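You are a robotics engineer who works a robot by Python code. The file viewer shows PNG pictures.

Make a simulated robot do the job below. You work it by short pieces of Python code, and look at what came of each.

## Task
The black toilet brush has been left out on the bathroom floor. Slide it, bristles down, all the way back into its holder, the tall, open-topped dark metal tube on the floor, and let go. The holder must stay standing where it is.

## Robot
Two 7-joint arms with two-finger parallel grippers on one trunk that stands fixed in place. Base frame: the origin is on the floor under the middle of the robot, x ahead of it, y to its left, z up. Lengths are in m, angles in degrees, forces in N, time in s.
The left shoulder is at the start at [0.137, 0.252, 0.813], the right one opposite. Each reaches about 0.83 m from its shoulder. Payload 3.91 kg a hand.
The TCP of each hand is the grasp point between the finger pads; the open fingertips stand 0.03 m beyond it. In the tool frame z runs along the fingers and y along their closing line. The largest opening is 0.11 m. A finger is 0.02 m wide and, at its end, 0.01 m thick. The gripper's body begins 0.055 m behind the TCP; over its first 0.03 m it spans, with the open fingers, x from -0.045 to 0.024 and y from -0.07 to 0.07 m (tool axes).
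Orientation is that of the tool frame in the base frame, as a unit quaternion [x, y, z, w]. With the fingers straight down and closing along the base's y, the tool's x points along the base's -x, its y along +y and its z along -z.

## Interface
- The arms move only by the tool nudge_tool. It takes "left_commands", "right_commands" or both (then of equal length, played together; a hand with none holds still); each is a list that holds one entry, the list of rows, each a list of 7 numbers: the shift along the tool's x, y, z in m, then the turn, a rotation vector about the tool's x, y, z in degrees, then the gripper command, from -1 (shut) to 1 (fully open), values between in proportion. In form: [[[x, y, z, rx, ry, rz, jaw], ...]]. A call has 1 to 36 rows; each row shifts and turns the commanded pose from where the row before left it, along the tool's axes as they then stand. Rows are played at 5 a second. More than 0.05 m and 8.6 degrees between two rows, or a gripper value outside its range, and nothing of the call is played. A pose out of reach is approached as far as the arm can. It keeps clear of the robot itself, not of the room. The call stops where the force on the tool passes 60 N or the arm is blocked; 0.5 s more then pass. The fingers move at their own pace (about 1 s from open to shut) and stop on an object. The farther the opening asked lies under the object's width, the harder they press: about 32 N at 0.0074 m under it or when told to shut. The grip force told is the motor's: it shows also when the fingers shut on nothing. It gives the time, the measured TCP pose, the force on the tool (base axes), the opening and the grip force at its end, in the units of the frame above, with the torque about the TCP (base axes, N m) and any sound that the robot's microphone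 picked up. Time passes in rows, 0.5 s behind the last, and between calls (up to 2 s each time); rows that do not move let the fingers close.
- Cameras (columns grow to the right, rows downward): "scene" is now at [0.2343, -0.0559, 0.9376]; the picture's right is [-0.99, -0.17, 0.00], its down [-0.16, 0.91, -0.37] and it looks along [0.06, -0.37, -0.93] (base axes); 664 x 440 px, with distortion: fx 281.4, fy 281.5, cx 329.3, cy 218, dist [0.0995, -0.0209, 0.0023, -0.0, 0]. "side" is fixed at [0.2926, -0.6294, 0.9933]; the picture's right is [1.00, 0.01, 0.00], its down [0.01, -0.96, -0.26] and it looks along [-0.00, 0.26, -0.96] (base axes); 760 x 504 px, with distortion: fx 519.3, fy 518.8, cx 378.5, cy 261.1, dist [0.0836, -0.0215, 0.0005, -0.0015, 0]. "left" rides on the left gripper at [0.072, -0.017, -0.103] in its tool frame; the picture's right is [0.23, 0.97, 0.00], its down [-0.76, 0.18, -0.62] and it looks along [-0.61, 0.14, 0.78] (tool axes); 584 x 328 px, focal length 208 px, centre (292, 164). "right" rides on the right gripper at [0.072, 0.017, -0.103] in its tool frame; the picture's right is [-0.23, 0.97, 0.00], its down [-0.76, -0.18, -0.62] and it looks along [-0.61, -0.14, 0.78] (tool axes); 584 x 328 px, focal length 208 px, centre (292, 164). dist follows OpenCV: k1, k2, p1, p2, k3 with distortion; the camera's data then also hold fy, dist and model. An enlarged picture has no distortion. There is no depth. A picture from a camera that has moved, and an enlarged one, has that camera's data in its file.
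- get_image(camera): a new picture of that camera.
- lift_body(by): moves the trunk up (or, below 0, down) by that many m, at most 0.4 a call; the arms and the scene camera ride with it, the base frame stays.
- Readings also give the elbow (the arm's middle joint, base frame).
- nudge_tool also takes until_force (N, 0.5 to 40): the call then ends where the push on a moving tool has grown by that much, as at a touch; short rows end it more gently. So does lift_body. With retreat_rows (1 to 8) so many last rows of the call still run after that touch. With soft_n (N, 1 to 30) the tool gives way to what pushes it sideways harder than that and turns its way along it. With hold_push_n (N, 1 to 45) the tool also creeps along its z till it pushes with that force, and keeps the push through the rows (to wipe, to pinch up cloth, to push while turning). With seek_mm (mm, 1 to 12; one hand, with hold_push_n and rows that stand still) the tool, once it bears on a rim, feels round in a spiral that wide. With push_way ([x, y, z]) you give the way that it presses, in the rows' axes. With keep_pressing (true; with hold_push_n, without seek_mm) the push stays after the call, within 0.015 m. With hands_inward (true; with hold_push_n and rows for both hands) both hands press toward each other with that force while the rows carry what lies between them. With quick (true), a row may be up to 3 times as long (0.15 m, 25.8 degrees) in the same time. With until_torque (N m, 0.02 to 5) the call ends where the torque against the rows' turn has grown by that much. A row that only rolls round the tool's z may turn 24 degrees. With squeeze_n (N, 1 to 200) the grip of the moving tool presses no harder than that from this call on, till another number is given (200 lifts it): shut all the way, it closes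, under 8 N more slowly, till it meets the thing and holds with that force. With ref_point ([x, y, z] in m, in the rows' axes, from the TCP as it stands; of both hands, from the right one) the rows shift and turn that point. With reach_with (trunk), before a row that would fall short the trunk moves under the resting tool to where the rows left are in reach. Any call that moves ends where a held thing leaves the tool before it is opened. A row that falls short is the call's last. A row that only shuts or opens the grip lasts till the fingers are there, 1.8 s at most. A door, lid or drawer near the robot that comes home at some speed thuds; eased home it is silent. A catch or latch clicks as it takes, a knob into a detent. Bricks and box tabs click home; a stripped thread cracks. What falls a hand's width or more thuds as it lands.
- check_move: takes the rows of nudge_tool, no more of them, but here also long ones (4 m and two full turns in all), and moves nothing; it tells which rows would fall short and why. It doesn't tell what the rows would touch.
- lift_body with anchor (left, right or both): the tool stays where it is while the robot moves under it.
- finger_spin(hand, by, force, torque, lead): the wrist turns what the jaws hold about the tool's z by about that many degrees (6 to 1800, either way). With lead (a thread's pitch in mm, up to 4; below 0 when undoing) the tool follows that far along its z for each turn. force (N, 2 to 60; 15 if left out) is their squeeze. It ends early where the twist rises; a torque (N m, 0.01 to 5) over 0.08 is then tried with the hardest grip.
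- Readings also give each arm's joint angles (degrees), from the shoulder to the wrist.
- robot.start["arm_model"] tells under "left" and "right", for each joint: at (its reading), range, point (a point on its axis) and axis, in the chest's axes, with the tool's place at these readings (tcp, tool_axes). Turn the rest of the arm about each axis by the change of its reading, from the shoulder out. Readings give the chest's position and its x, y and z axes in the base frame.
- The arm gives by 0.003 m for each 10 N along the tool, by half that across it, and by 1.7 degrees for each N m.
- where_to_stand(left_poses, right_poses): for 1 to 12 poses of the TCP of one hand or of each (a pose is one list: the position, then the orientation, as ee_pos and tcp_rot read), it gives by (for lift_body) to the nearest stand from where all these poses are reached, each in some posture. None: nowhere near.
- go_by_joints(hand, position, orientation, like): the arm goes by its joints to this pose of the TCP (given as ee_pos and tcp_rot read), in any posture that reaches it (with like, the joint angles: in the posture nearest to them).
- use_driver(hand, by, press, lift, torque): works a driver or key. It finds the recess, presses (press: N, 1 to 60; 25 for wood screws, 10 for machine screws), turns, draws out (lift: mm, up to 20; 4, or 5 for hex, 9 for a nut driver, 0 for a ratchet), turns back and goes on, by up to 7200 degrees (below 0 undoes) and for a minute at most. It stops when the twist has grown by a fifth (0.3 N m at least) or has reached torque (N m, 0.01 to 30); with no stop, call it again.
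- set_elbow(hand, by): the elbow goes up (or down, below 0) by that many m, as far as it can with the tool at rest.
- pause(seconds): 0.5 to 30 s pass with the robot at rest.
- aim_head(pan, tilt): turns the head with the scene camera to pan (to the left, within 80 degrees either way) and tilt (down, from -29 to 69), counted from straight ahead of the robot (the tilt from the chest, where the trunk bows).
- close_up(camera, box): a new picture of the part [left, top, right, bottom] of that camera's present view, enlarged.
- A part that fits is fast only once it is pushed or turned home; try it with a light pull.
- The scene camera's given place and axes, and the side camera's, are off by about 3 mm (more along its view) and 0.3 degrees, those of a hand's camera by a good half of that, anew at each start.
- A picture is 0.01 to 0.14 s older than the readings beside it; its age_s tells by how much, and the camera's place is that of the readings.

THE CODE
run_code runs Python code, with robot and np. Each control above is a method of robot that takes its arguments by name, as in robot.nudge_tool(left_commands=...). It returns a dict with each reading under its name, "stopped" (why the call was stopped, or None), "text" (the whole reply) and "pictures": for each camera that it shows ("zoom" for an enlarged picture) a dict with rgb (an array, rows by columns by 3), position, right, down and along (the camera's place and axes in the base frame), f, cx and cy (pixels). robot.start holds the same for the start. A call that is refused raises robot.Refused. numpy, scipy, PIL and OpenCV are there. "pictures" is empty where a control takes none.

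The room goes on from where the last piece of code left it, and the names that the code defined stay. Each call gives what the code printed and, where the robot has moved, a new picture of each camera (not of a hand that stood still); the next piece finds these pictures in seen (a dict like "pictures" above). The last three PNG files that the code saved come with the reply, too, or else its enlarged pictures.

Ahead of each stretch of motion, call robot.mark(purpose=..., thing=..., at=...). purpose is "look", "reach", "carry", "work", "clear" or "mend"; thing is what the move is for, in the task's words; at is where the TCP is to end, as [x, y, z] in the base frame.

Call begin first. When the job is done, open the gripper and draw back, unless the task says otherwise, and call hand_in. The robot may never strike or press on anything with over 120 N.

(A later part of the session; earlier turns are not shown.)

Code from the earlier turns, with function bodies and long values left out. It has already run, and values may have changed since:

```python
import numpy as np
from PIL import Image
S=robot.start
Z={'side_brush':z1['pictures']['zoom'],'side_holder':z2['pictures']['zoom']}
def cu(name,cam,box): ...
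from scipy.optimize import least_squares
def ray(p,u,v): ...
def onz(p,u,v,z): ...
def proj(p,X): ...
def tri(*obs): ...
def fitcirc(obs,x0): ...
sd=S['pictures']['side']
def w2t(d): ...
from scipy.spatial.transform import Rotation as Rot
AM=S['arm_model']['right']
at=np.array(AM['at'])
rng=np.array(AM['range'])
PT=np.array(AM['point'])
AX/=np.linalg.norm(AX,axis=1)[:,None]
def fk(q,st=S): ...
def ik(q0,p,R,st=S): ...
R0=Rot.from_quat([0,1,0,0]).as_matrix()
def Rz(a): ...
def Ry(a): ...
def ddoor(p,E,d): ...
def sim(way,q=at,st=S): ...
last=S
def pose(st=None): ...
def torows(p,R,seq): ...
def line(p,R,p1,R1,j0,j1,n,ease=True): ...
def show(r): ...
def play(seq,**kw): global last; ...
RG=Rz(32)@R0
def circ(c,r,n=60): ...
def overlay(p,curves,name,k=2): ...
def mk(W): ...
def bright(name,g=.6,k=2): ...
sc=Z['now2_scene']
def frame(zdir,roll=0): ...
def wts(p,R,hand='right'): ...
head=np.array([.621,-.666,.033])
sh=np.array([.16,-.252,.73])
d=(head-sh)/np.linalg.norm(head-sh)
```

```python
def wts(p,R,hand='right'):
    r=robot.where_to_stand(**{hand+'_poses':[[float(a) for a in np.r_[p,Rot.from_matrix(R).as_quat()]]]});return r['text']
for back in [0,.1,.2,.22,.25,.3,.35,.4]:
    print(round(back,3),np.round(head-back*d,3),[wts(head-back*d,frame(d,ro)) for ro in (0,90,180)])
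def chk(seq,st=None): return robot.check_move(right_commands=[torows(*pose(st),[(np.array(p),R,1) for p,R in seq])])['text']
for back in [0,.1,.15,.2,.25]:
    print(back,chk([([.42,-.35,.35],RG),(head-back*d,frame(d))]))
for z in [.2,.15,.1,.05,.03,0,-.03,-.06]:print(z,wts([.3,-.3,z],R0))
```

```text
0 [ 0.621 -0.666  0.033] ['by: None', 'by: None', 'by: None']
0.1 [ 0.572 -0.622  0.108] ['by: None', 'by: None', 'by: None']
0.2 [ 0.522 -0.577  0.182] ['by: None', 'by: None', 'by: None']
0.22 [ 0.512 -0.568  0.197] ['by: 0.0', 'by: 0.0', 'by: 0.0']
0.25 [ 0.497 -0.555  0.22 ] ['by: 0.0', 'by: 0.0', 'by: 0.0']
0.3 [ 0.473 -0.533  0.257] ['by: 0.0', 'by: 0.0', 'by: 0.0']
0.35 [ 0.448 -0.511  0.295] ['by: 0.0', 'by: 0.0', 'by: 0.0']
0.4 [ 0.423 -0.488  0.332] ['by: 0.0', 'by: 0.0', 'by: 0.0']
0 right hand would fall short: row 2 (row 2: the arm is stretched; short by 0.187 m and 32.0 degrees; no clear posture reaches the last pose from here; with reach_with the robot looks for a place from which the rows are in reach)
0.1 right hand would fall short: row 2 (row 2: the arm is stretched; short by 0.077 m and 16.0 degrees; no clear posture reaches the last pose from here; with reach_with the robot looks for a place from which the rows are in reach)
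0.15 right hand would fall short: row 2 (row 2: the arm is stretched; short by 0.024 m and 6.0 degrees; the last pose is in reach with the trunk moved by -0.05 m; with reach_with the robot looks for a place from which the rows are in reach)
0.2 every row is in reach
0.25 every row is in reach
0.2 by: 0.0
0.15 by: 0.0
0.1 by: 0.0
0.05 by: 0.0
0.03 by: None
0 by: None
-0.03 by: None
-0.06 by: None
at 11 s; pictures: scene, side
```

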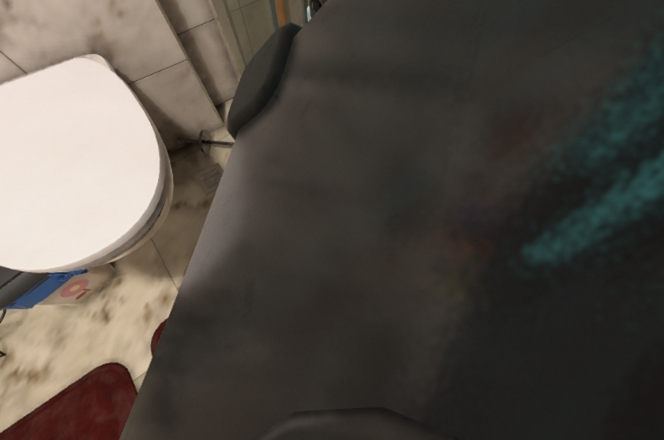

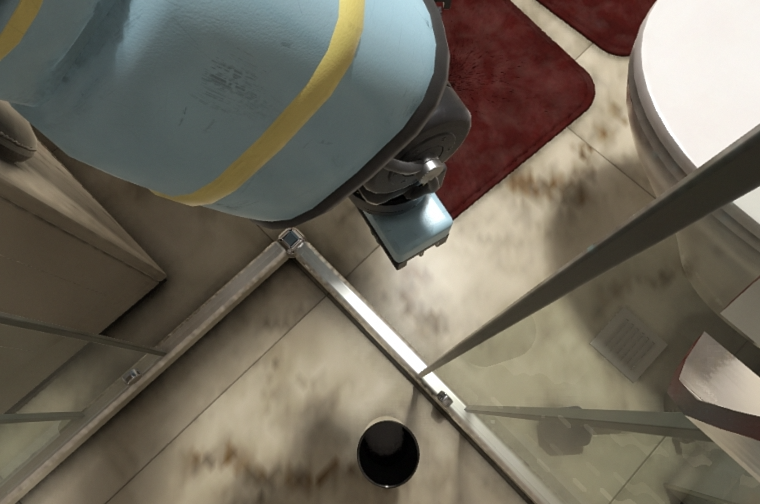

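```python
for back in np.arange(.19,.03,-.01):
    print(round(back,3),chk([([.42,-.35,.35],RG),(head-back*d,frame(d))])[:175])
sh0=np.array([.137,-.252,.813])
for dd in ([1,0,0],[.0,-1,0],[.25,-.25,-1]):
    dd=np.array(dd,float);dd/=np.linalg.norm(dd);print(dd)
    for L in np.arange(.81,.97,.01):
        print(round(L,3),chk([([.42,-.35,.35],RG),(sh0+L*dd,frame(dd))])[30:175])
```

```text
with t
0.14 right hand would fall short: row 2 (row 2: the arm is stretched; short by 0.035 m and 8.0 degrees; the last pose is in reach with the trunk moved by -0.05 m; with reach_with t
0.13 right hand would fall short: row 2 (row 2: the arm is stretched; short by 0.045 m and 10.0 degrees; the last pose is in reach with the trunk moved by -0.05 m; with reach_with 
0.12 right hand would fall short: row 2 (row 2: the arm is stretched; short by 0.056 m and 12.0 degrees; no clear posture reaches the last pose from here; with reach_with the robot
0.11 right hand would fall short: row 2 (row 2: the arm is stretched; short by 0.067 m and 14.0 degrees; no clear posture reaches the last pose from here; with reach_with the robot
0.1 right hand would fall short: row 2 (row 2: the arm is stretched; short by 0.077 m and 16.0 degrees; no clear posture reaches the last pose from here; with reach_with the robot
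0.09 right hand would fall short: row 2 (row 2: the arm is stretched; short by 0.087 m and 18.0 degrees; no clear posture reaches the last pose from here; with reach_with the robot
0.08 right hand would fall short: row 2 (row 2: the arm is stretched; short by 0.099 m and 20.0 degrees; no clear posture reaches the last pose from here; with reach_with the robot
0.07 right hand would fall short: row 2 (row 2: the arm is stretched; short by 0.109 m and 22.0 degrees; no clear posture reaches the last pose from here; with reach_with the robot
0.06 right hand would fall short: row 2 (row 2: the arm is stretched; short by 0.12 m and 23.0 degrees; no clear posture reaches the last pose from here; with reach_with the robot 
0.05 right hand would fall short: row 2 (row 2: the arm is stretched; short by 0.131 m and 25.0 degrees; no clear posture reaches the last pose from here; with reach_with the robot
0.04 right hand would fall short: row 2 (row 2: the arm is stretched; short by 0.143 m and 26.0 degrees; no clear posture reaches the last pose from here; with reach_with the robot
[1. 0. 0.]
0.81 
0.82 
0.83 
0.84 ow 2 (row 2: the arm is stretched; short by 0.008 m and 1.0 degrees; the last pose is in reach with the trunk moved by -0.05 m; with reach_with t
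0.85 ow 2 (row 2: the arm is stretched; short by 0.022 m and 3.0 degrees; no clear posture reaches the last pose from here; with reach_with the robot 
0.86 ow 2 (row 2: the arm is stretched; short by 0.035 m and 4.0 degrees; no clear posture reaches the last pose from here; with reach_with the robot 
0.87 ow 2 (row 2: the arm is stretched; short by 0.047 m and 6.0 degrees; no clear posture reaches the last pose from here; with reach_with the robot 
0.88 ow 2 (row 2: the arm is stretched; short by 0.06 m and 7.0 degrees; no clear posture reaches the last pose from here; with reach_with the robot l
0.89 ow 2 (row 2: the arm is stretched; short by 0.074 m and 9.0 degrees; no clear posture reaches the last pose from here; with reach_with the robot 
0.9 ow 2 (row 2: the arm is stretched; short by 0.088 m and 10.0 degrees; no clear posture reaches the last pose from here; with reach_with the robot
0.91 ow 2 (row 2: the arm is stretched; short by 0.101 m and 12.0 degrees; no clear posture reaches the last pose from here; with reach_with the robot
0.92 ow 2 (row 2: the arm is stretched; short by 0.114 m and 14.0 degrees; no clear posture reaches the last pose from here; with reach_with the robot
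0.93 ow 2 (row 2: the arm is stretched; short by 0.128 m and 15.0 degrees; no clear posture reaches the last pose from here; with reach_with the robot
0.94 ow 2 (row 2: the arm is stretched; short by 0.142 m and 16.0 degrees; no clear posture reaches the last pose from here; with reach_with the robot
0.95 ow 2 (row 2: the arm is stretched; short by 0.155 m and 18.0 degrees; no clear posture reaches the last pose from here; with reach_with the robot
0.96 ow 2 (row 2: the arm is stretched; short by 0.168 m and 20.0 degrees; no clear posture reaches the last pose from here; with reach_with the robot
[ 0. -1.  0.]
0.81 
0.82 
0.83 
0.84 ow 2 (row 2: the arm is stretched; short by 0.009 m and 1.0 degrees; no clear posture reaches the last pose from here; with reach_with the robot 
0.85 ow 2 (row 2: the arm is stretched; short by 0.021 m and 3.0 degrees; no clear posture reaches the last pose from here; with reach_with the robot 
0.86 ow 2 (row 2: the arm is stretched; short by 0.034 m and 5.0 degrees; no clear posture reaches the last pose from here; with reach_with the robot 
0.87 ow 2 (row 2: the arm is stretched; short by 0.048 m and 7.0 degrees; no clear posture reaches the last pose from here; with reach_with the robot 
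0.88 ow 2 (row 2: the arm is stretched; short by 0.059 m and 9.0 degrees; no clear posture reaches the last pose from here; with reach_with the robot 
0.89 ow 2 (row 2: the arm is stretched; short by 0.073 m and 10.0 degrees; no clear posture reaches the last pose from here; with reach_with the robot
0.9 ow 2 (row 2: the arm is stretched; short by 0.086 m and 12.0 degrees; no clear posture reaches the last pose from here; with reach_with the robot
0.91 ow 2 (row 2: the arm is stretched; short by 0.098 m and 14.0 degrees; no clear posture reaches the last pose from here; with reach_with the robot
0.92 ow 2 (row 2: the arm is stretched; short by 0.109 m and 16.0 degrees; no clear posture reaches the last pose from here; with reach_with the robot
0.93 ow 2 (row 2: the arm is stretched; short by 0.122 m and 17.0 degrees; no clear posture reaches the last pose from here; with reach_with the robot
0.94 ow 2 (row 2: the arm is stretched; short by 0.138 m and 19.0 degrees; no clear posture reaches the last pose from here; with reach_with the robot
0.95 ow 2 (row 2: the arm is stretched; short by 0.148 m and 20.0 degrees; no clear posture reaches the last pose from here; with reach_with the robot
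0.96 ow 2 (row 2: the arm is stretched; short by 0.159 m and 22.0 degrees; no clear posture reaches the last pose from here; with reach_with the robot
[ 0.23570226 -0.23570226 -0.94280904]
0.81 
0.82 
0.83 
0.84 ow 2 (row 2: the arm is stretched; short by 0.005 m and 1.0 degrees; the last pose is in reach with the trunk moved by -0.05 m; with reach_with t
0.85 ow 2 (row 2: the arm is stretched; short by 0.016 m and 4.0 degrees; the last pose is in reach with the trunk moved by -0.05 m; with reach_with t
0.86 ow 2 (row 2: the arm is stretched; short by 0.027 m and 6.0 degrees; the last pose is in reach with the trunk moved by -0.05 m; with reach_with t
0.87 ow 2 (row 2: the arm is stretched; short by 0.038 m and 8.0 degrees; the last pose is in reach with the trunk moved by -0.05 m; with reach_with t
0.88 ow 2 (row 2: the arm is stretched; short by 0.05 m and 10.0 degrees; the last pose is in reach with the trunk moved by -0.05 m; with reach_with t
0.89 ow 2 (row 2: the arm is stretched; short by 0.061 m and 12.0 degrees; no clear posture reaches the last pose from here; with reach_with the robot
0.9 ow 2 (row 2: the arm is stretched; short by 0.072 m and 14.0 degrees; no clear posture reaches the last pose from here; with reach_with the robot
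0.91 ow 2 (row 2: the arm is stretched; short by 0.083 m and 15.0 degrees; no clear posture reaches the last pose from here; with reach_with the robot
0.92 ow 2 (row 2: the arm is stretched; short by 0.093 m and 17.0 degrees; no clear posture reaches the last pose from here; with reach_with the robot
0.93 ow 2 (row 2: the arm is stretched; short by 0.105 m and 19.0 degrees; no clear posture reaches the last pose from here; with reach_with the robot
0.94 ow 2 (row 2: the arm is stretched; short by 0.115 m and 21.0 degrees; no clear posture reaches the last pose from here; with reach_with the robot
0.95 ow 2 (row 2: the arm is stretched; short by 0.126 m and 22.0 degrees; no clear posture reaches the last pose from here; with reach_with the robot
0.96 ow 2 (row 2: the arm is stretched; short by 0.137 m and 23.0 degrees; no clear posture reaches the last pose from here; with reach_with the robot
at 11 s; pictures: scene, side
```

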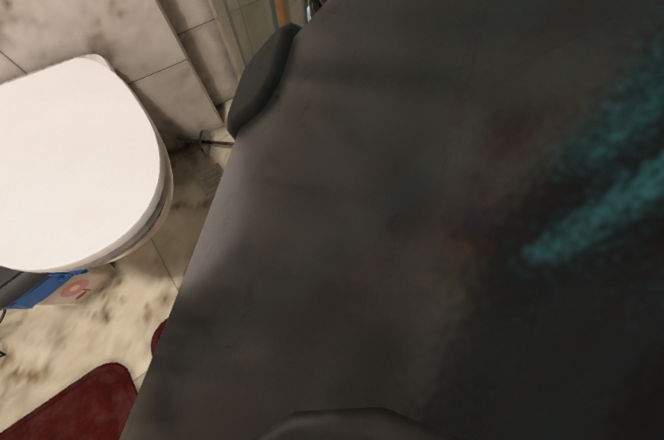

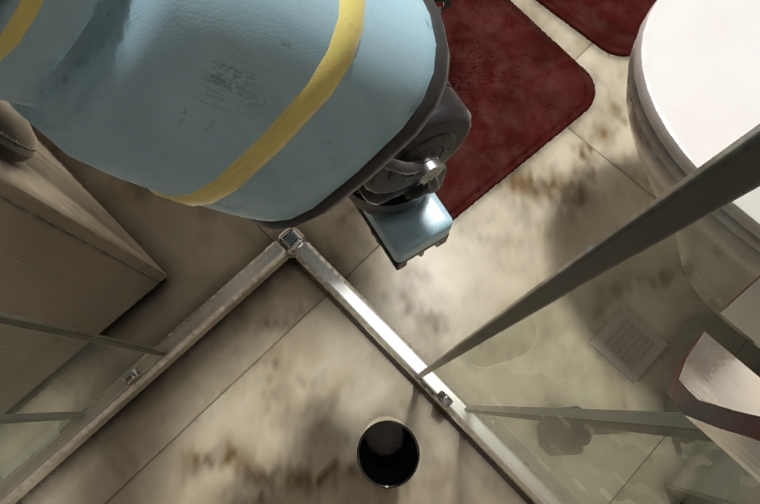

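```python
robot.mark(purpose='look',thing='black toilet brush',at=last['right_ee_pos'])
r=robot.aim_head(pan=20,tilt=15);print(r['text'])
Z['look1']=robot.get_image(camera='scene')['pictures']['scene'];bright('look1',.8)
print({a:b for a,b in Z['look1'].items() if a!='rgb'})
```

```text
time: 13.5
left_ee_pos: [0.3629, -0.0476, 0.331]
left_tcp_rot: [0.0, 1.0, 0.0, 0.0]
left_contact_force: [-0.2, -0.6, -0.6]
left_ft_torque: [-0.01, 0.01, -0.01]
left_grip_width: 0.1099
left_finger_force: 0.1
left_joint angles: [49.6, -5.5, -52.8, 95.5, -0.3, -102.3, 52.9]
left_elbow: [0.1767, 0.2, 0.4857]
right_ee_pos: [0.2956, -0.4701, 0.5475]
right_tcp_rot: [-0.275, 0.962, 0.001, -0.001]
right_contact_force: [-0.1, -0.9, 0.6]
right_ft_torque: [0.0, 0.02, -0.02]
right_grip_width: 0.0001
right_finger_force: 23.7
right_joint angles: [50.6, 127.7, -53.4, 139.3, 85.6, -32.8, -0.8]
right_elbow: [0.1375, -0.5301, 0.9975]
trunk travel left (down, up): [-0.084, 0.43]
chest position: [0.1222, -0.0009, 0.8268]
chest axes: [[0.6981, 0.0, -0.716], [0.0, 1.0, 0.0], [0.716, 0.0, 0.6981]]
head pan, tilt: [20.0, 15.1]
{'position': array([0.3124, 0.032 , 1.0123]), 'right': array([ 0.3428, -0.9394,  0.    ]), 'down': array([-0.2445, -0.0892, -0.9655]), 'along': array([ 0.907 ,  0.331 , -0.2603]), 'f': 281.4, 'cx': 329.3, 'cy': 218.0, 'fy': 281.5, 'dist': array([ 0.0995, -0.0209,  0.0023, -0.    ,  0.    ]), 'model': 'radial', 'age_s': 0.032}
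at 13 s; pictures: scene, side, look1.png
```

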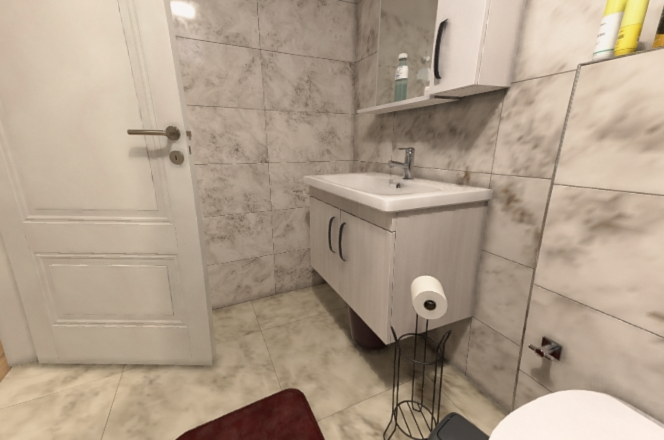

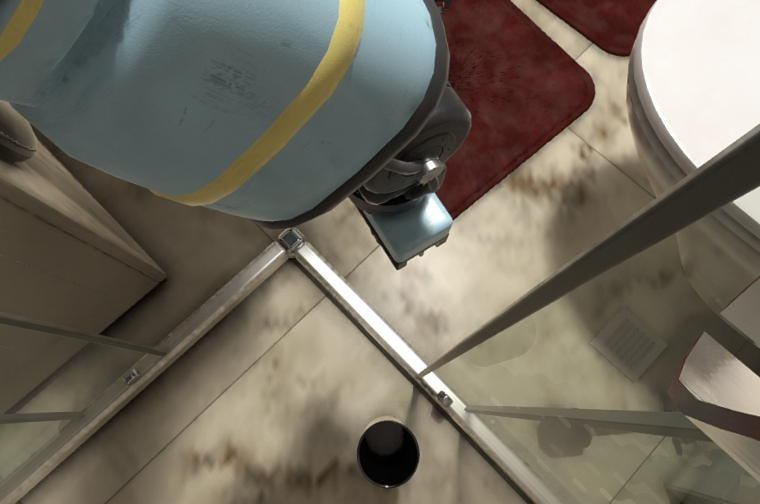

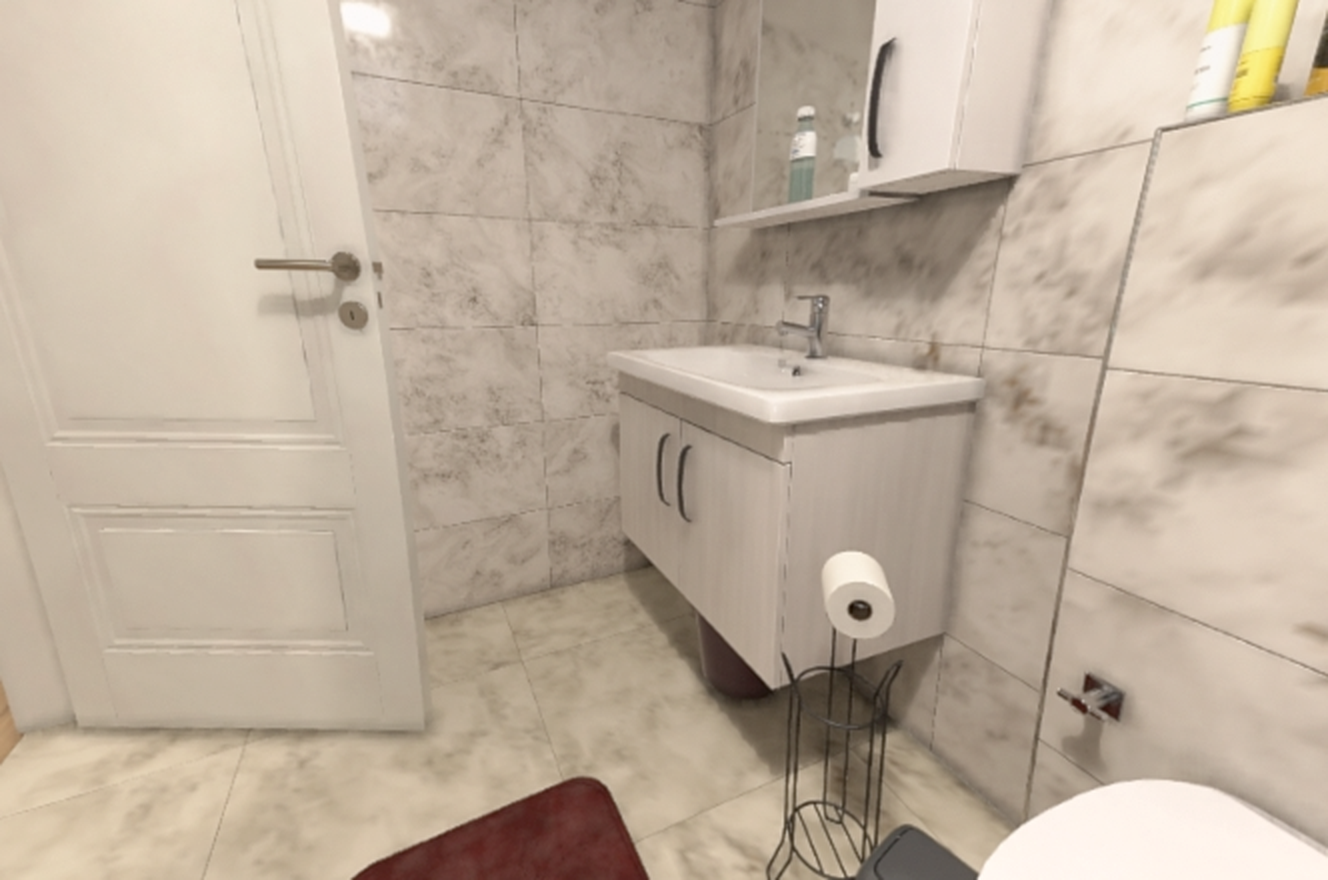

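```python
r0=S['pictures']['right'];r1=Z['now2_right']
print('T',tri((r0,100,216),(r1,58,68)));print('orange start',tri((r0,85,238),(r1,38,76)))
def plane(p,a,b):
    o,d1=ray(p,*a);_,d2=ray(p,*b);n=np.cross(d1,d2);n/=np.linalg.norm(n);return n,n@o
n0,c0=plane(r0,(85,238),(10,324));n1,c1=plane(r1,(38,76),(0,87));n2,c2=plane(Z['scene_top'],(410,80),(397,0))
for a,b in [(n0,n1),(n0,n2),(n1,n2)]:
    u=np.cross(a,b);print(u/np.linalg.norm(u)*np.sign(u[2]),np.linalg.norm(u))
for uv in [(410,80),(397,0)]:
    o,dd=ray(Z['scene_top'],*uv);print(o+dd*(c0-n0@o)/(n0@dd),o+dd*(c1-n1@o)/(n1@dd))
cu('r5','right',[420,0,584,200]);bright('r5',.7)
cu('s5','side',[0,60,200,330]);bright('s5',.7,1.5)
```

```text
T (array([ 0.56102825, -1.04466839,  0.04691365]), [np.float64(0.003889694465348067), np.float64(0.003889694465348099)])
orange start (array([ 0.55911739, -1.03005632,  0.11942461]), [np.float64(0.0016292385907616166), np.float64(0.0016292385907617007)])
[ 0.04392306 -0.09250166  0.99474329] 0.04464049810094641
[ 0.0489003  -0.10146214  0.99363685] 0.1673092602889591
[ 0.04818219 -0.09941851  0.99387848] 0.2111519013328445
[ 0.58871516 -1.087778    0.19536476] [ 0.58042214 -1.06363292  0.21273245]
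[ 0.59249383 -1.09561828  0.27214605] [ 0.58406187 -1.07114309  0.28781098]
r5 {'position': array([ 0.2246, -0.4935,  0.6511]), 'right': array([-0.3201,  0.9474,  0.003 ]), 'down': array([0.7433, 0.2491, 0.6208]), 'along': array([ 0.5873,  0.201 , -0.784 ]), 'f': 342.0, 'cx': 105.1, 'cy': 269.0, 'age_s': 0.031, 'rgb': (328, 584, 3)}
s5 {'position': array([ 0.2926, -0.6294,  0.9933]), 'right': array([1.    , 0.0059, 0.    ]), 'down': array([ 0.0057, -0.9649, -0.2625]), 'along': array([-0.0015,  0.2625, -0.9649]), 'f': 987.2, 'cx': 737.9, 'cy': 374.9, 'age_s': 0.104, 'rgb': (505, 760, 3)}
at 13 s; pictures: r5.png, s5.png
```

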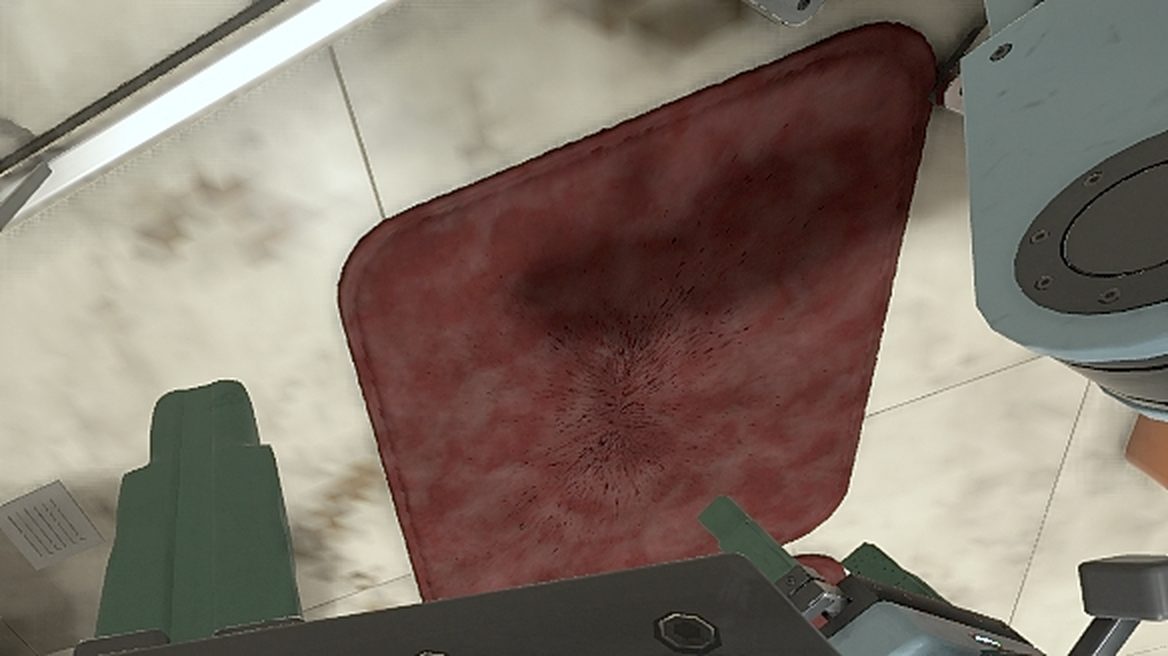

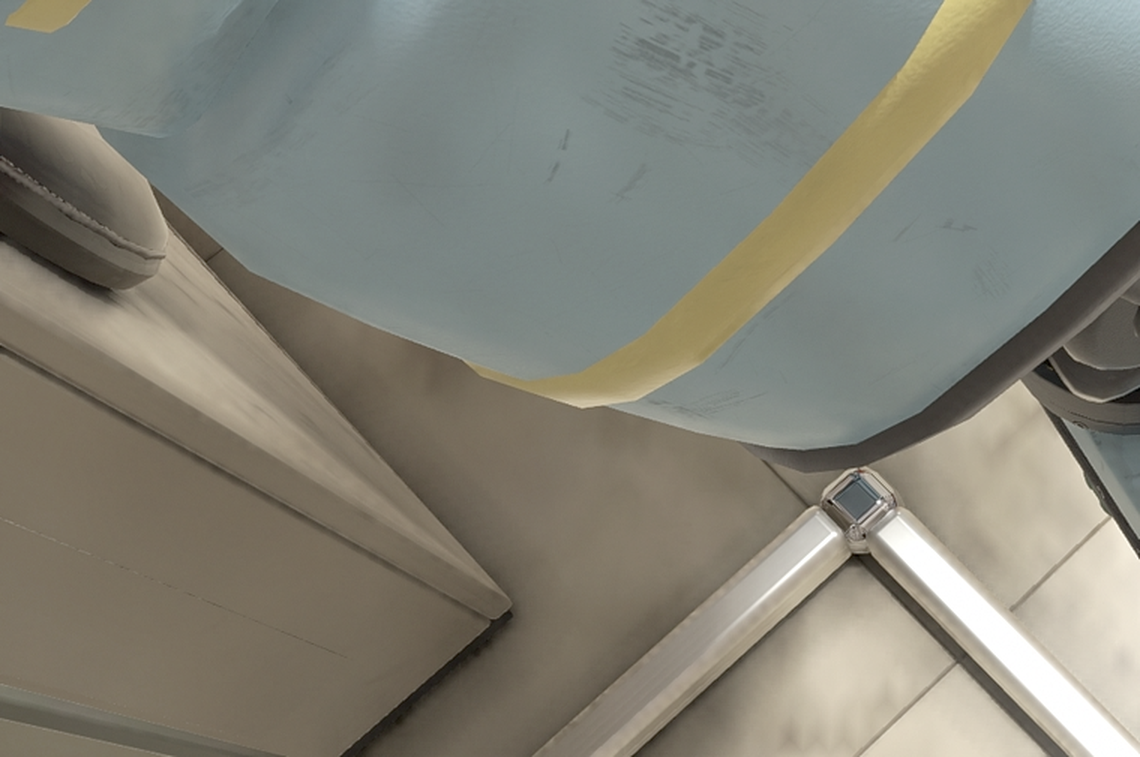

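```python
print(onz(r1,572,135,0))
robot.mark(purpose='look',thing='bathroom floor',at=last['right_ee_pos'])
r=robot.aim_head(pan=30,tilt=56)
Z['look2']=robot.get_image(camera='scene')['pictures']['scene'];bright('look2',.8)
print({a:b for a,b in Z['look2'].items() if a!='rgb'})
```

```text
[0.26521859 0.58774215 0.        ]
{'position': array([0.2862, 0.0356, 0.9511]), 'right': array([ 0.5007, -0.8656,  0.    ]), 'down': array([-0.717 , -0.4147, -0.5602]), 'along': array([ 0.485 ,  0.2805, -0.8283]), 'f': 281.4, 'cx': 329.3, 'cy': 218.0, 'fy': 281.5, 'dist': array([ 0.0995, -0.0209,  0.0023, -0.    ,  0.    ]), 'model': 'radial', 'age_s': 0.04}
at 15 s; pictures: scene, side, look2.png
```

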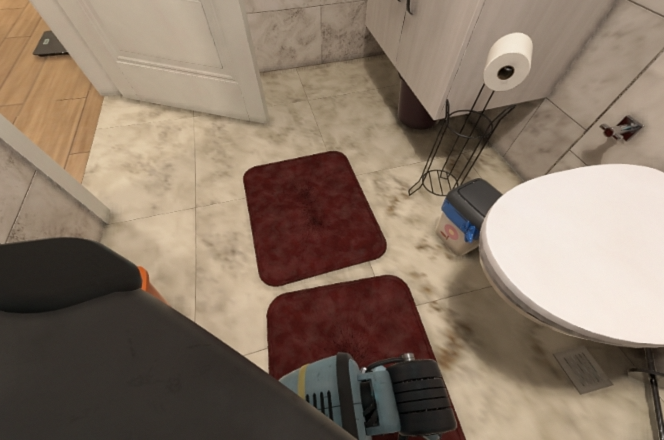

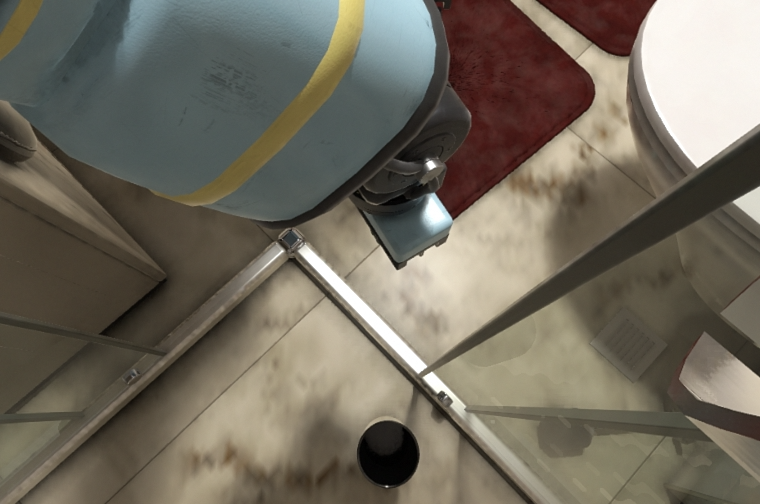

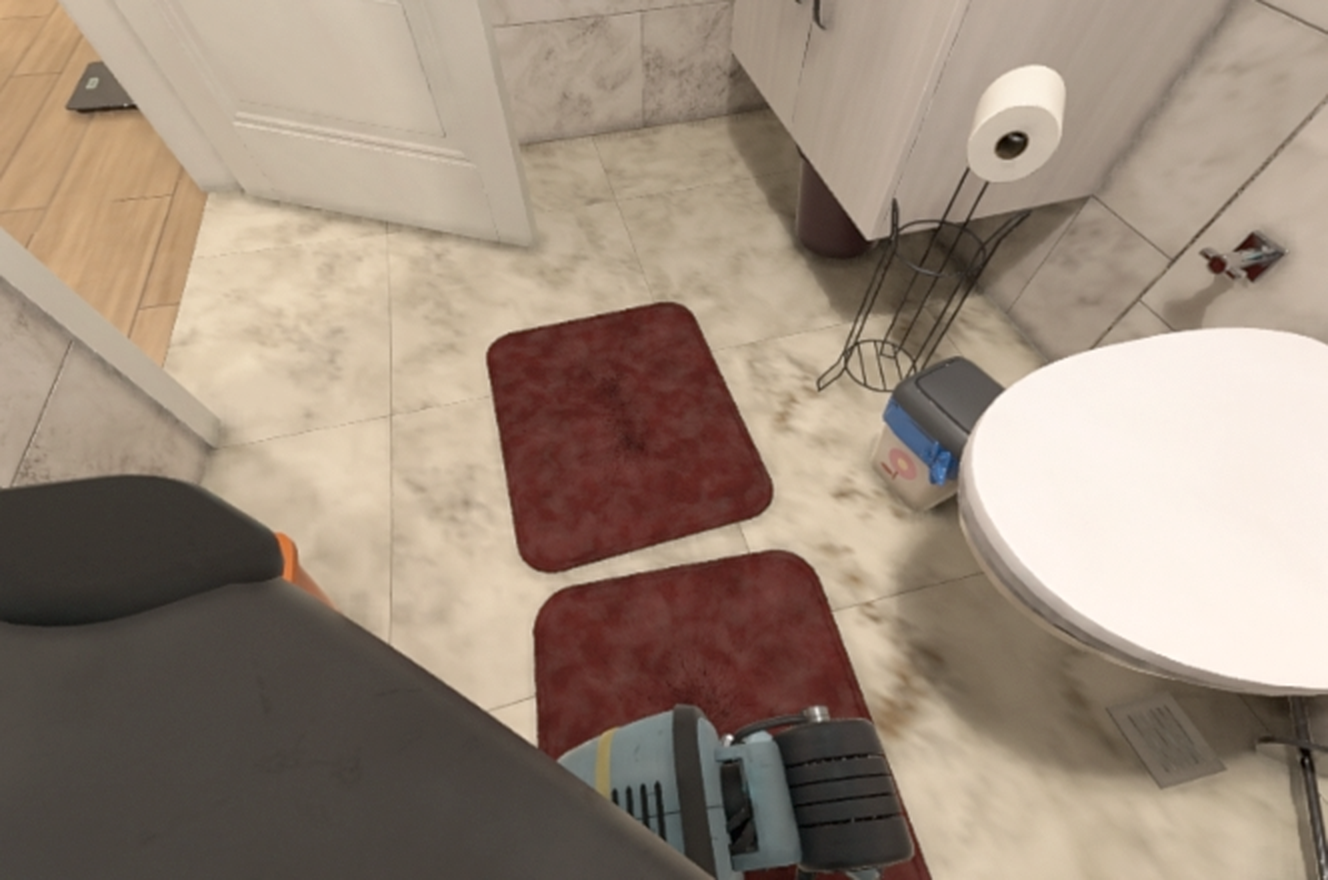

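```python
def reach50(dd):
    dd=np.array(dd,float);dd/=np.linalg.norm(dd);lo,hi=.80,.92
    for _ in range(7):
        L=.5*(lo+hi);t=chk([([.42,-.35,.35],RG),(sh0+L*dd,frame(dd))])
        if 'in reach with the trunk' in t or t.startswith('every'):lo=L
        else:hi=L
    return dd,lo
ob=[reach50(x) for x in ([1,0,-.3],[.05,-1,-.4],[.25,-.25,-1],[1,-1,-1],[1,0,-1],d)]
s_=least_squares(lambda q:[np.linalg.norm(L*dd-[q[0],0,q[1]])-q[2] for dd,L in ob],[.01,-.05,.83]);print([round(o[1],4) for o in ob],s_.x,s_.fun)
robot.mark(purpose='look',thing='bathroom floor',at=last['right_ee_pos'])
r=robot.aim_head(pan=79,tilt=15)
Z['look3']=robot.get_image(camera='scene')['pictures']['scene'];bright('look3',.8)
r=robot.aim_head(pan=-79,tilt=10)
Z['look4']=robot.get_image(camera='scene')['pictures']['scene'];bright('look4',.8)
```

```text
[0.86, 0.8506, 0.8825, 0.8694, 0.8778, 0.8769] [ 0.01468538 -0.04907262  0.83311025] [-1.77712228e-04 -1.00304903e-05 -2.47103837e-04  2.15658647e-04
 -2.65385588e-05  2.45726961e-04]
at 19 s; pictures: scene, side, look3.png, look4.png
```

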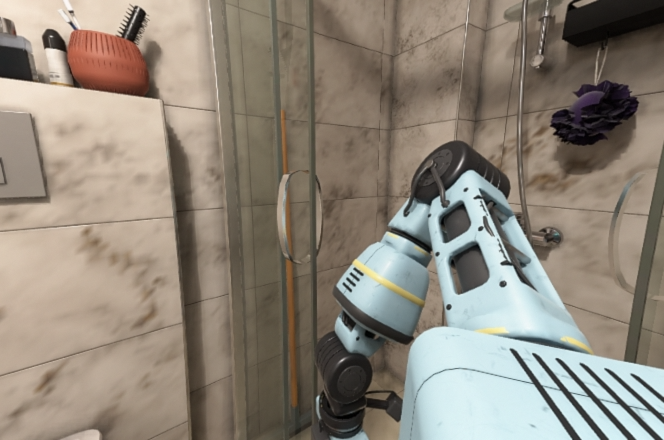

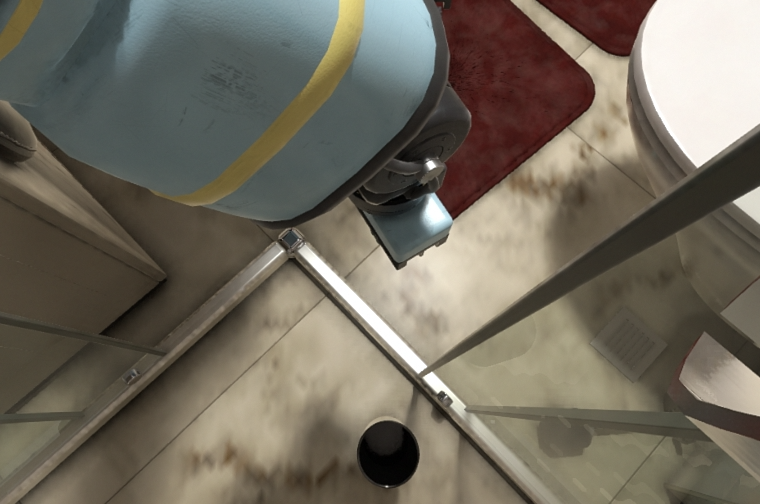

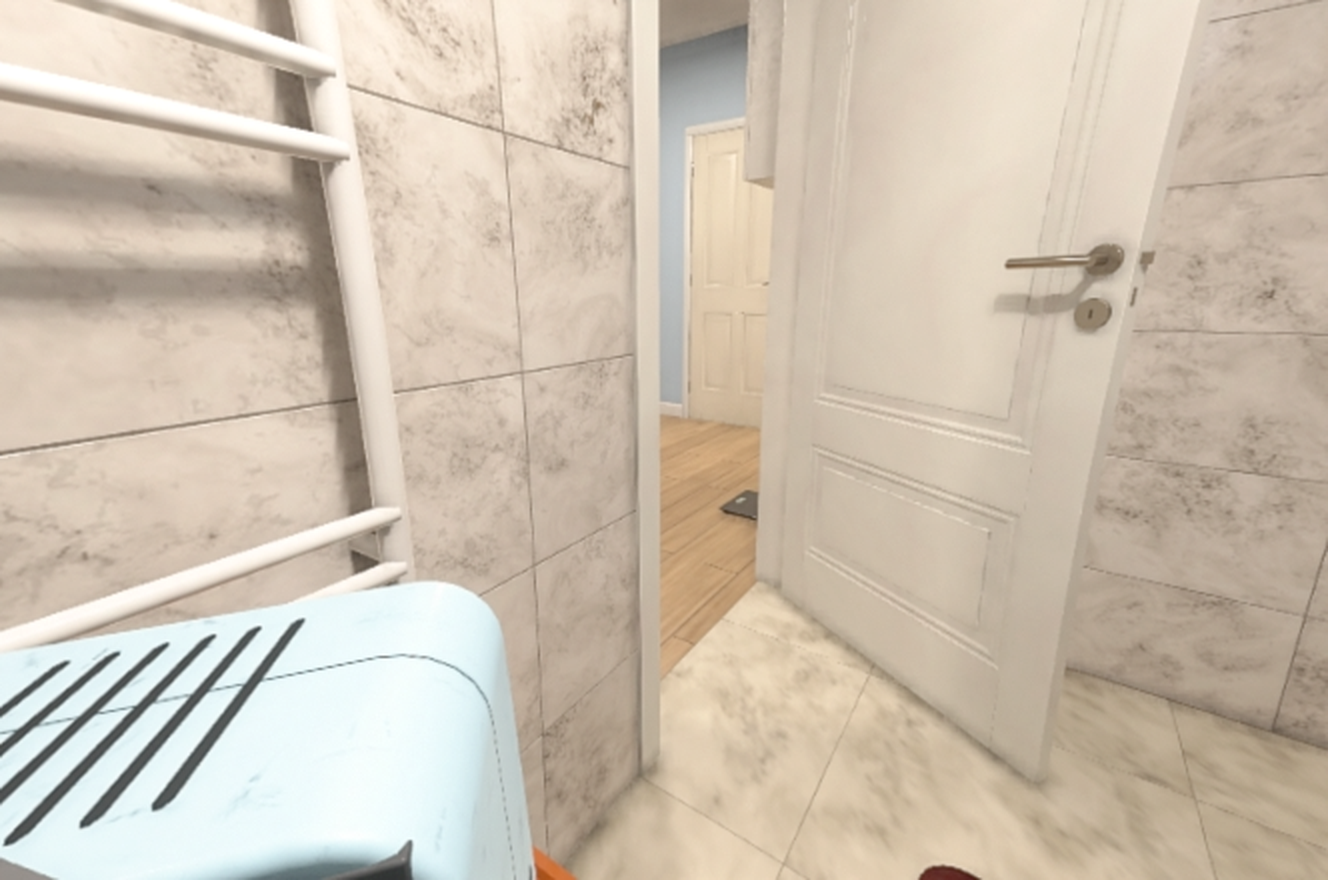

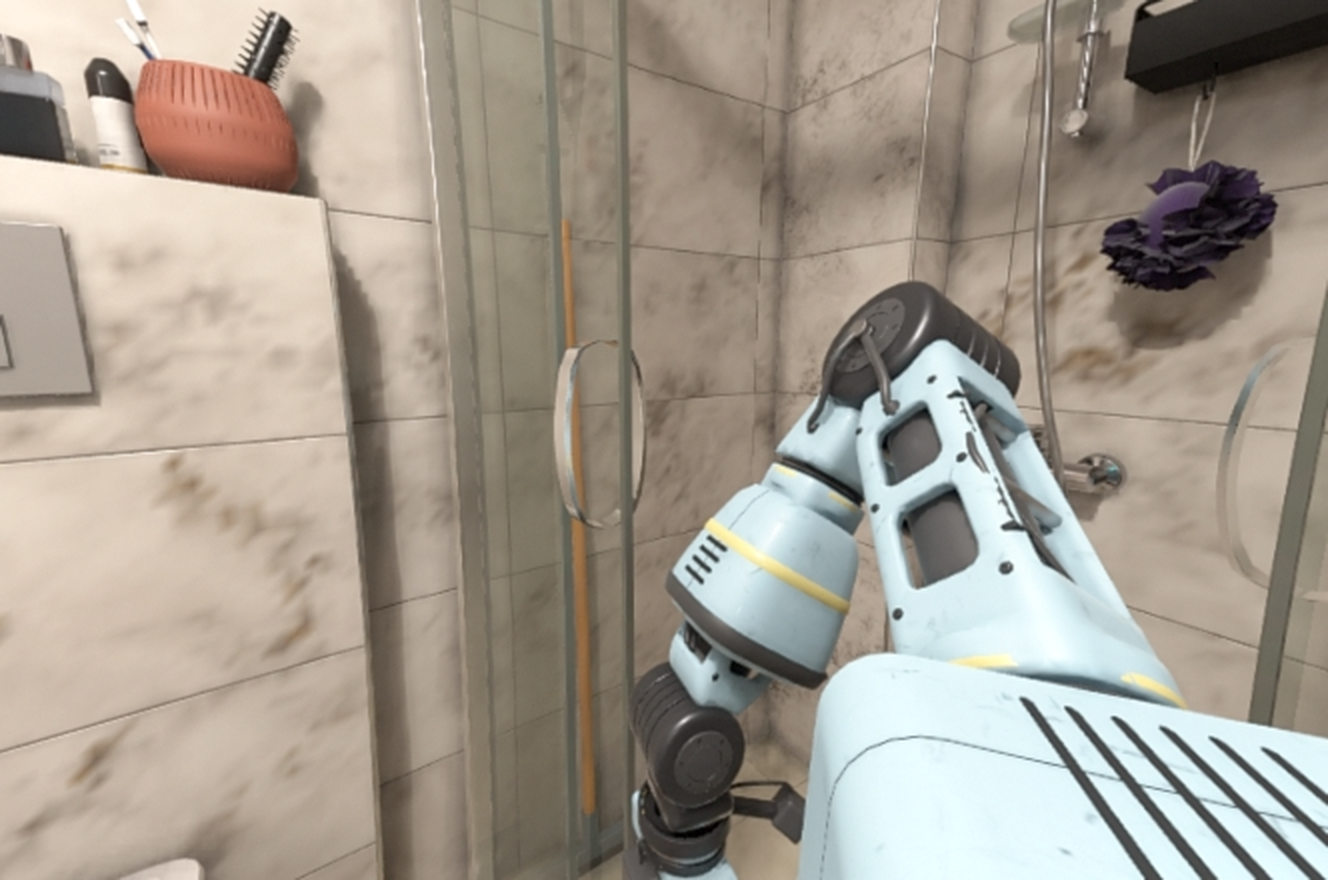

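```python
MOD={}
for h in ('left','right'):
    A=S['arm_model'][h];ax=np.array(A['axis']);ax/=np.linalg.norm(ax,axis=1)[:,None]
    MOD[h]=(A,np.array(A['at']),np.array(A['range']),np.array(A['point']),ax)
def use(h):
    global AM,at,rng,PT,AX,HAND
    AM,at,rng,PT,AX=MOD[h];HAND=h
def pose(st=None):
    st=st or last
    return np.array(st[HAND+'_ee_pos']),Rot.from_quat(st[HAND+'_tcp_rot']).as_matrix()
def show(r):
    for k in ['stopped','time']+[HAND+'_'+a for a in ('ee_pos','tcp_rot','contact_force','ft_torque','grip_width','finger_force','joint angles','elbow')]+['chest position','trunk travel left (down, up)']:print(k,r.get(k))
    print([l for l in r['text'].split('\n') if not l.startswith(('left_','right_','chest','head','trunk','time'))])
def play(seq,**kw):
    global last
    last=robot.nudge_tool(**{HAND+'_commands':[torows(*pose(),seq)]},**kw);show(last);return last
def chk(seq,st=None): return robot.check_move(**{HAND+'_commands':[torows(*pose(st),[(np.array(p),R,1) for p,R in seq])]})['text']
last=r
print('door frame foot',onz(Z['look2'],108,222,0),onz(Z['look3'],322,387,0),'wall foot',onz(Z['look3'],276,430,0))
print('orange top corner?',[np.round(onz(Z['look2'],143,268,z),3) for z in (.1,.2,.3,.4)],[np.round(onz(Z['look3'],270,426,z),3) for z in (.2,.3,.4,.5)])
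print('roll',tri((Z['look1'],429,304),(Z['look2'],506,72)),'stand',onz(Z['look2'],440,182,0.03))
use('left')
for yaw,tilt,p in [(110,35,[.48,.15,.5]),(105,45,[.45,.2,.5]),(110,45,[.5,.3,.5])]:
    sim([(p,Rz(yaw)@Ry(-tilt)@R0)],q=np.array(last['left_joint angles']));print(chk([(p,Rz(yaw)@Ry(-tilt)@R0)]))
```

```text
door frame foot [0.4011395  1.08794685 0.        ] [0.4050529  1.08429819 0.        ] wall foot [0.21351743 0.94287008 0.        ]
orange top corner? [array([0.327, 0.737, 0.1  ]), array([0.322, 0.655, 0.2  ]), array([0.318, 0.572, 0.3  ]), array([0.313, 0.49 , 0.4  ])] [array([0.202, 0.79 , 0.2  ]), array([0.207, 0.704, 0.3  ]), array([0.212, 0.618, 0.4  ]), array([0.217, 0.532, 0.5  ])]
roll (array([1.11117354, 0.01329028, 0.55232501]), [np.float64(0.0006661048984170961), np.float64(0.0006661048984170882)]) stand [1.22193316 0.03258762 0.03      ]
[0.48 0.15 0.5 ] [  59.  -23.   -8.  100.  -73. -115.   90.] err 0.103 elb [0.237 0.117 0.524] dL 0.734 dR 0.710 wr dR 0.684
left hand would fall short: row 1 (row 1: joint 6, 7 at its end (1 is at the shoulder); short by 0.062 m and 25.0 degrees; another posture of the arm reaches the last pose; with reach_with the robot looks for a place from which the rows are in reach)
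[0.45 0.2  0.5 ] [  52.  -23.  -11.  107.  -80. -115.   81.] err 0.051 elb [0.199 0.116 0.514] dL 0.717 dR 0.716 wr dR 0.678
left hand would fall short: row 1 (row 1: joint 6, 7 at its end (1 is at the shoulder); short by 0.08 m and 29.0 degrees; another posture of the arm reaches the last pose; with reach_with the robot looks for a place from which the rows are in reach)
[0.5 0.3 0.5] [  64.  -21.    5.  101.  -74. -115.   77.] err 0.000 elb [0.26  0.137 0.524] dL 0.762 dR 0.725 wr dR 0.774
left hand would fall short: row 1 (row 1: joint 6, 7 at its end (1 is at the shoulder); short by 0.038 m and 11.0 degrees; the last pose is in reach with the trunk moved by -0.05 m; with reach_with the robot looks for a place from which the rows are in reach)
at 19 s; pictures: scene, side
```

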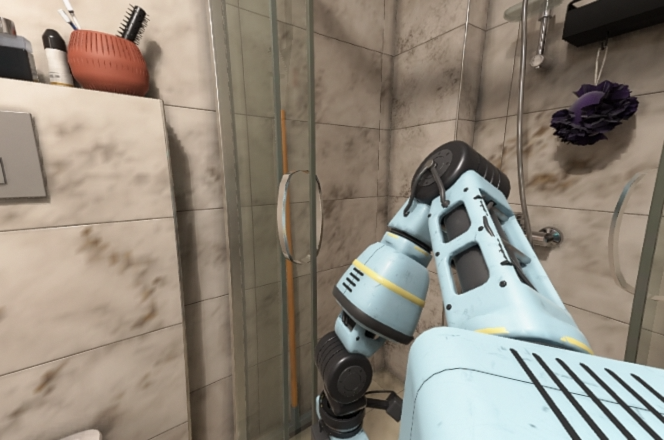

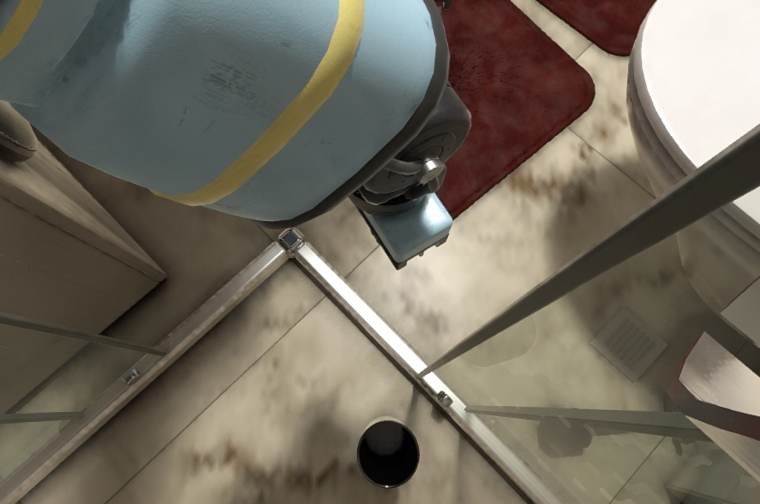

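```python
ok=None
for yaw,tilt,p in [(95,40,[.48,.27,.40]),(90,45,[.48,.27,.42]),(85,45,[.48,.27,.42]),(80,45,[.48,.27,.42])]:
    RL=Rz(yaw)@Ry(-tilt)@R0
    sim([(p,RL)],q=np.array(last['left_joint angles']));t=chk([(p,RL)]);print(t)
    if t.startswith('every'):ok=(p,RL);break
if ok:
    robot.mark(purpose='look',thing='bathroom floor',at=ok[0])
    r=play(line(*pose(),ok[0],ok[1],1,1,19))
    Z['look5']=robot.get_image(camera='left')['pictures']['left'];bright('look5',.7)
```

```text
[0.48 0.27 0.4 ] [  51.   -4.  -14.  101.  -44. -115.   93.] err 0.000 elb [0.197 0.223 0.485] dL 0.815 dR 0.821 wr dR 0.738
every row is in reach
stopped None
time 23.5
left_ee_pos [0.4791, 0.2708, 0.3999]
left_tcp_rot [0.693, -0.635, -0.252, -0.231]
left_contact_force [0.2, -0.5, 0.6]
left_ft_torque [0.03, -0.01, -0.01]
left_grip_width 0.1099
left_finger_force 0.0
left_joint angles [49.6, -9.9, -8.8, 101.0, -51.4, -110.0, 88.4]
left_elbow [0.1894, 0.1896, 0.488]
chest position [0.1222, -0.0009, 0.8267]
trunk travel left (down, up) [-0.084, 0.43]
["left joints allow a turn about the tool's z of: [260.0, 0.0]"]
at 23 s; pictures: scene, left, side, look5.png
```

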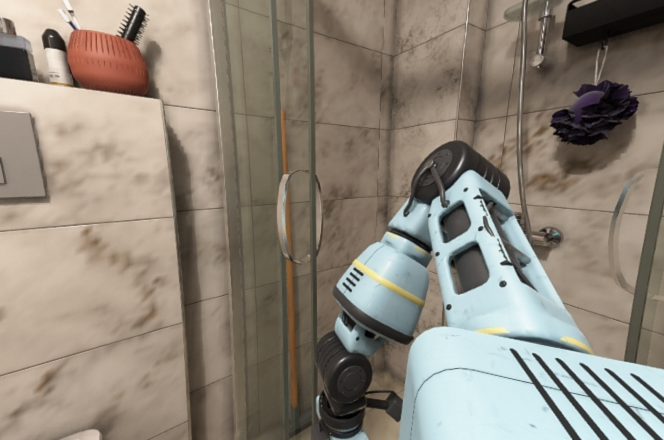

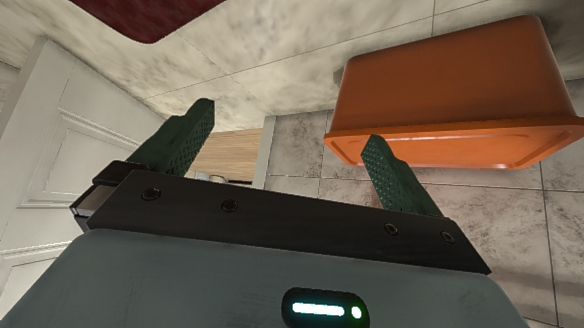

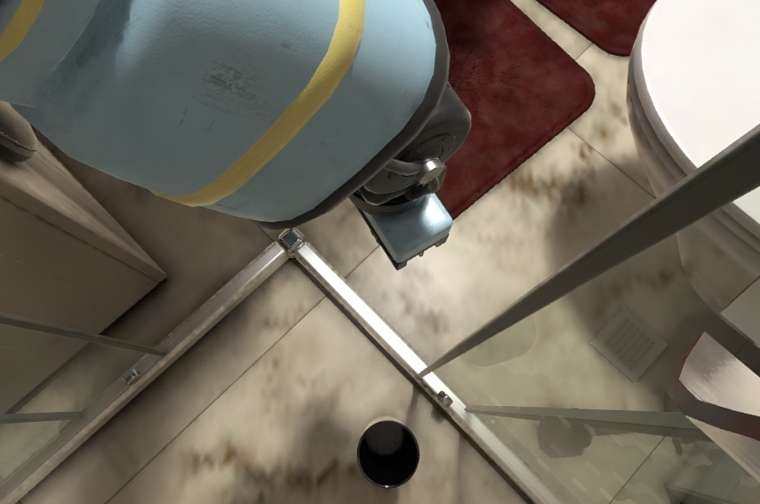

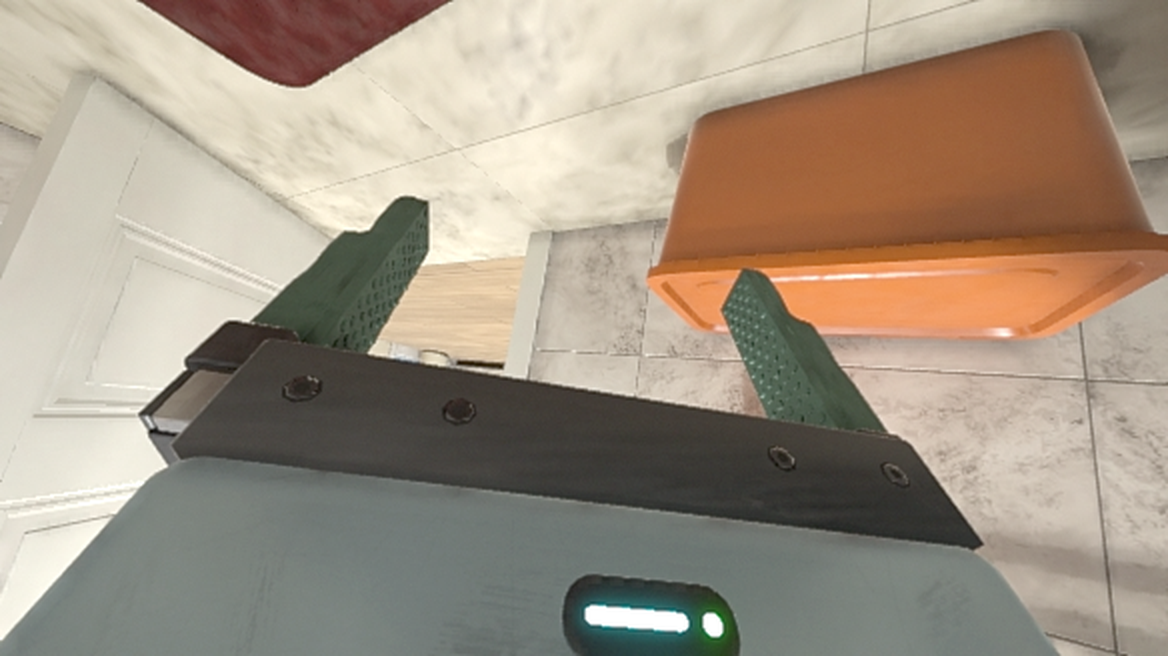

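```python
use('right')
def RT(yaw,tilt):return Rz(yaw)@Ry(-tilt)@R0
way=[([.40,-.38,.47],RT(25,5)),([.52,-.32,.52],RT(12,55)),([.64,-.31,.74],RT(0,110)),([.60,-.34,1.05],RT(0,165)),([.44,-.37,1.16],RT(0,212)),([.30,-.39,1.12],RT(0,250))]
sim(way,q=np.array(last['right_joint angles']));print(chk(way))
```

```text
[ 0.4  -0.38  0.47] [ 42.  81. -23. 131.  62. -72.  21.] err 0.000 elb [ 0.159 -0.579  0.744] dL 0.252 dR 0.210 wr dR 0.194
[ 0.52 -0.32  0.52] [ 33.  64. -15. 133.  14. -45.  49.] err 0.000 elb [ 0.131 -0.548  0.657] dL 0.221 dR 0.240 wr dR 0.228
[ 0.64 -0.31  0.74] [ 54.  27.  -6. 123. -28. -25.  51.] err 0.000 elb [ 0.209 -0.403  0.523] dL 0.329 dR 0.238 wr dR 0.285
[ 0.6  -0.34  1.05] [ 92.   3.  13. 108. -41.  15.  49.] err 0.000 elb [ 0.398 -0.277  0.606] dL 0.554 dR 0.304 wr dR 0.301
[ 0.44 -0.37  1.16] [118.  -6.  27.  99. -28.  49.  37.] err 0.000 elb [ 0.46  -0.231  0.735] dL 0.631 dR 0.361 wr dR 0.271
[ 0.3  -0.39  1.12] [129.  -8.  32. 104. -14.  70.  36.] err 0.000 elb [ 0.468 -0.222  0.796] dL 0.643 dR 0.372 wr dR 0.219
every row is in reach
at 23 s; pictures: scene, side
```

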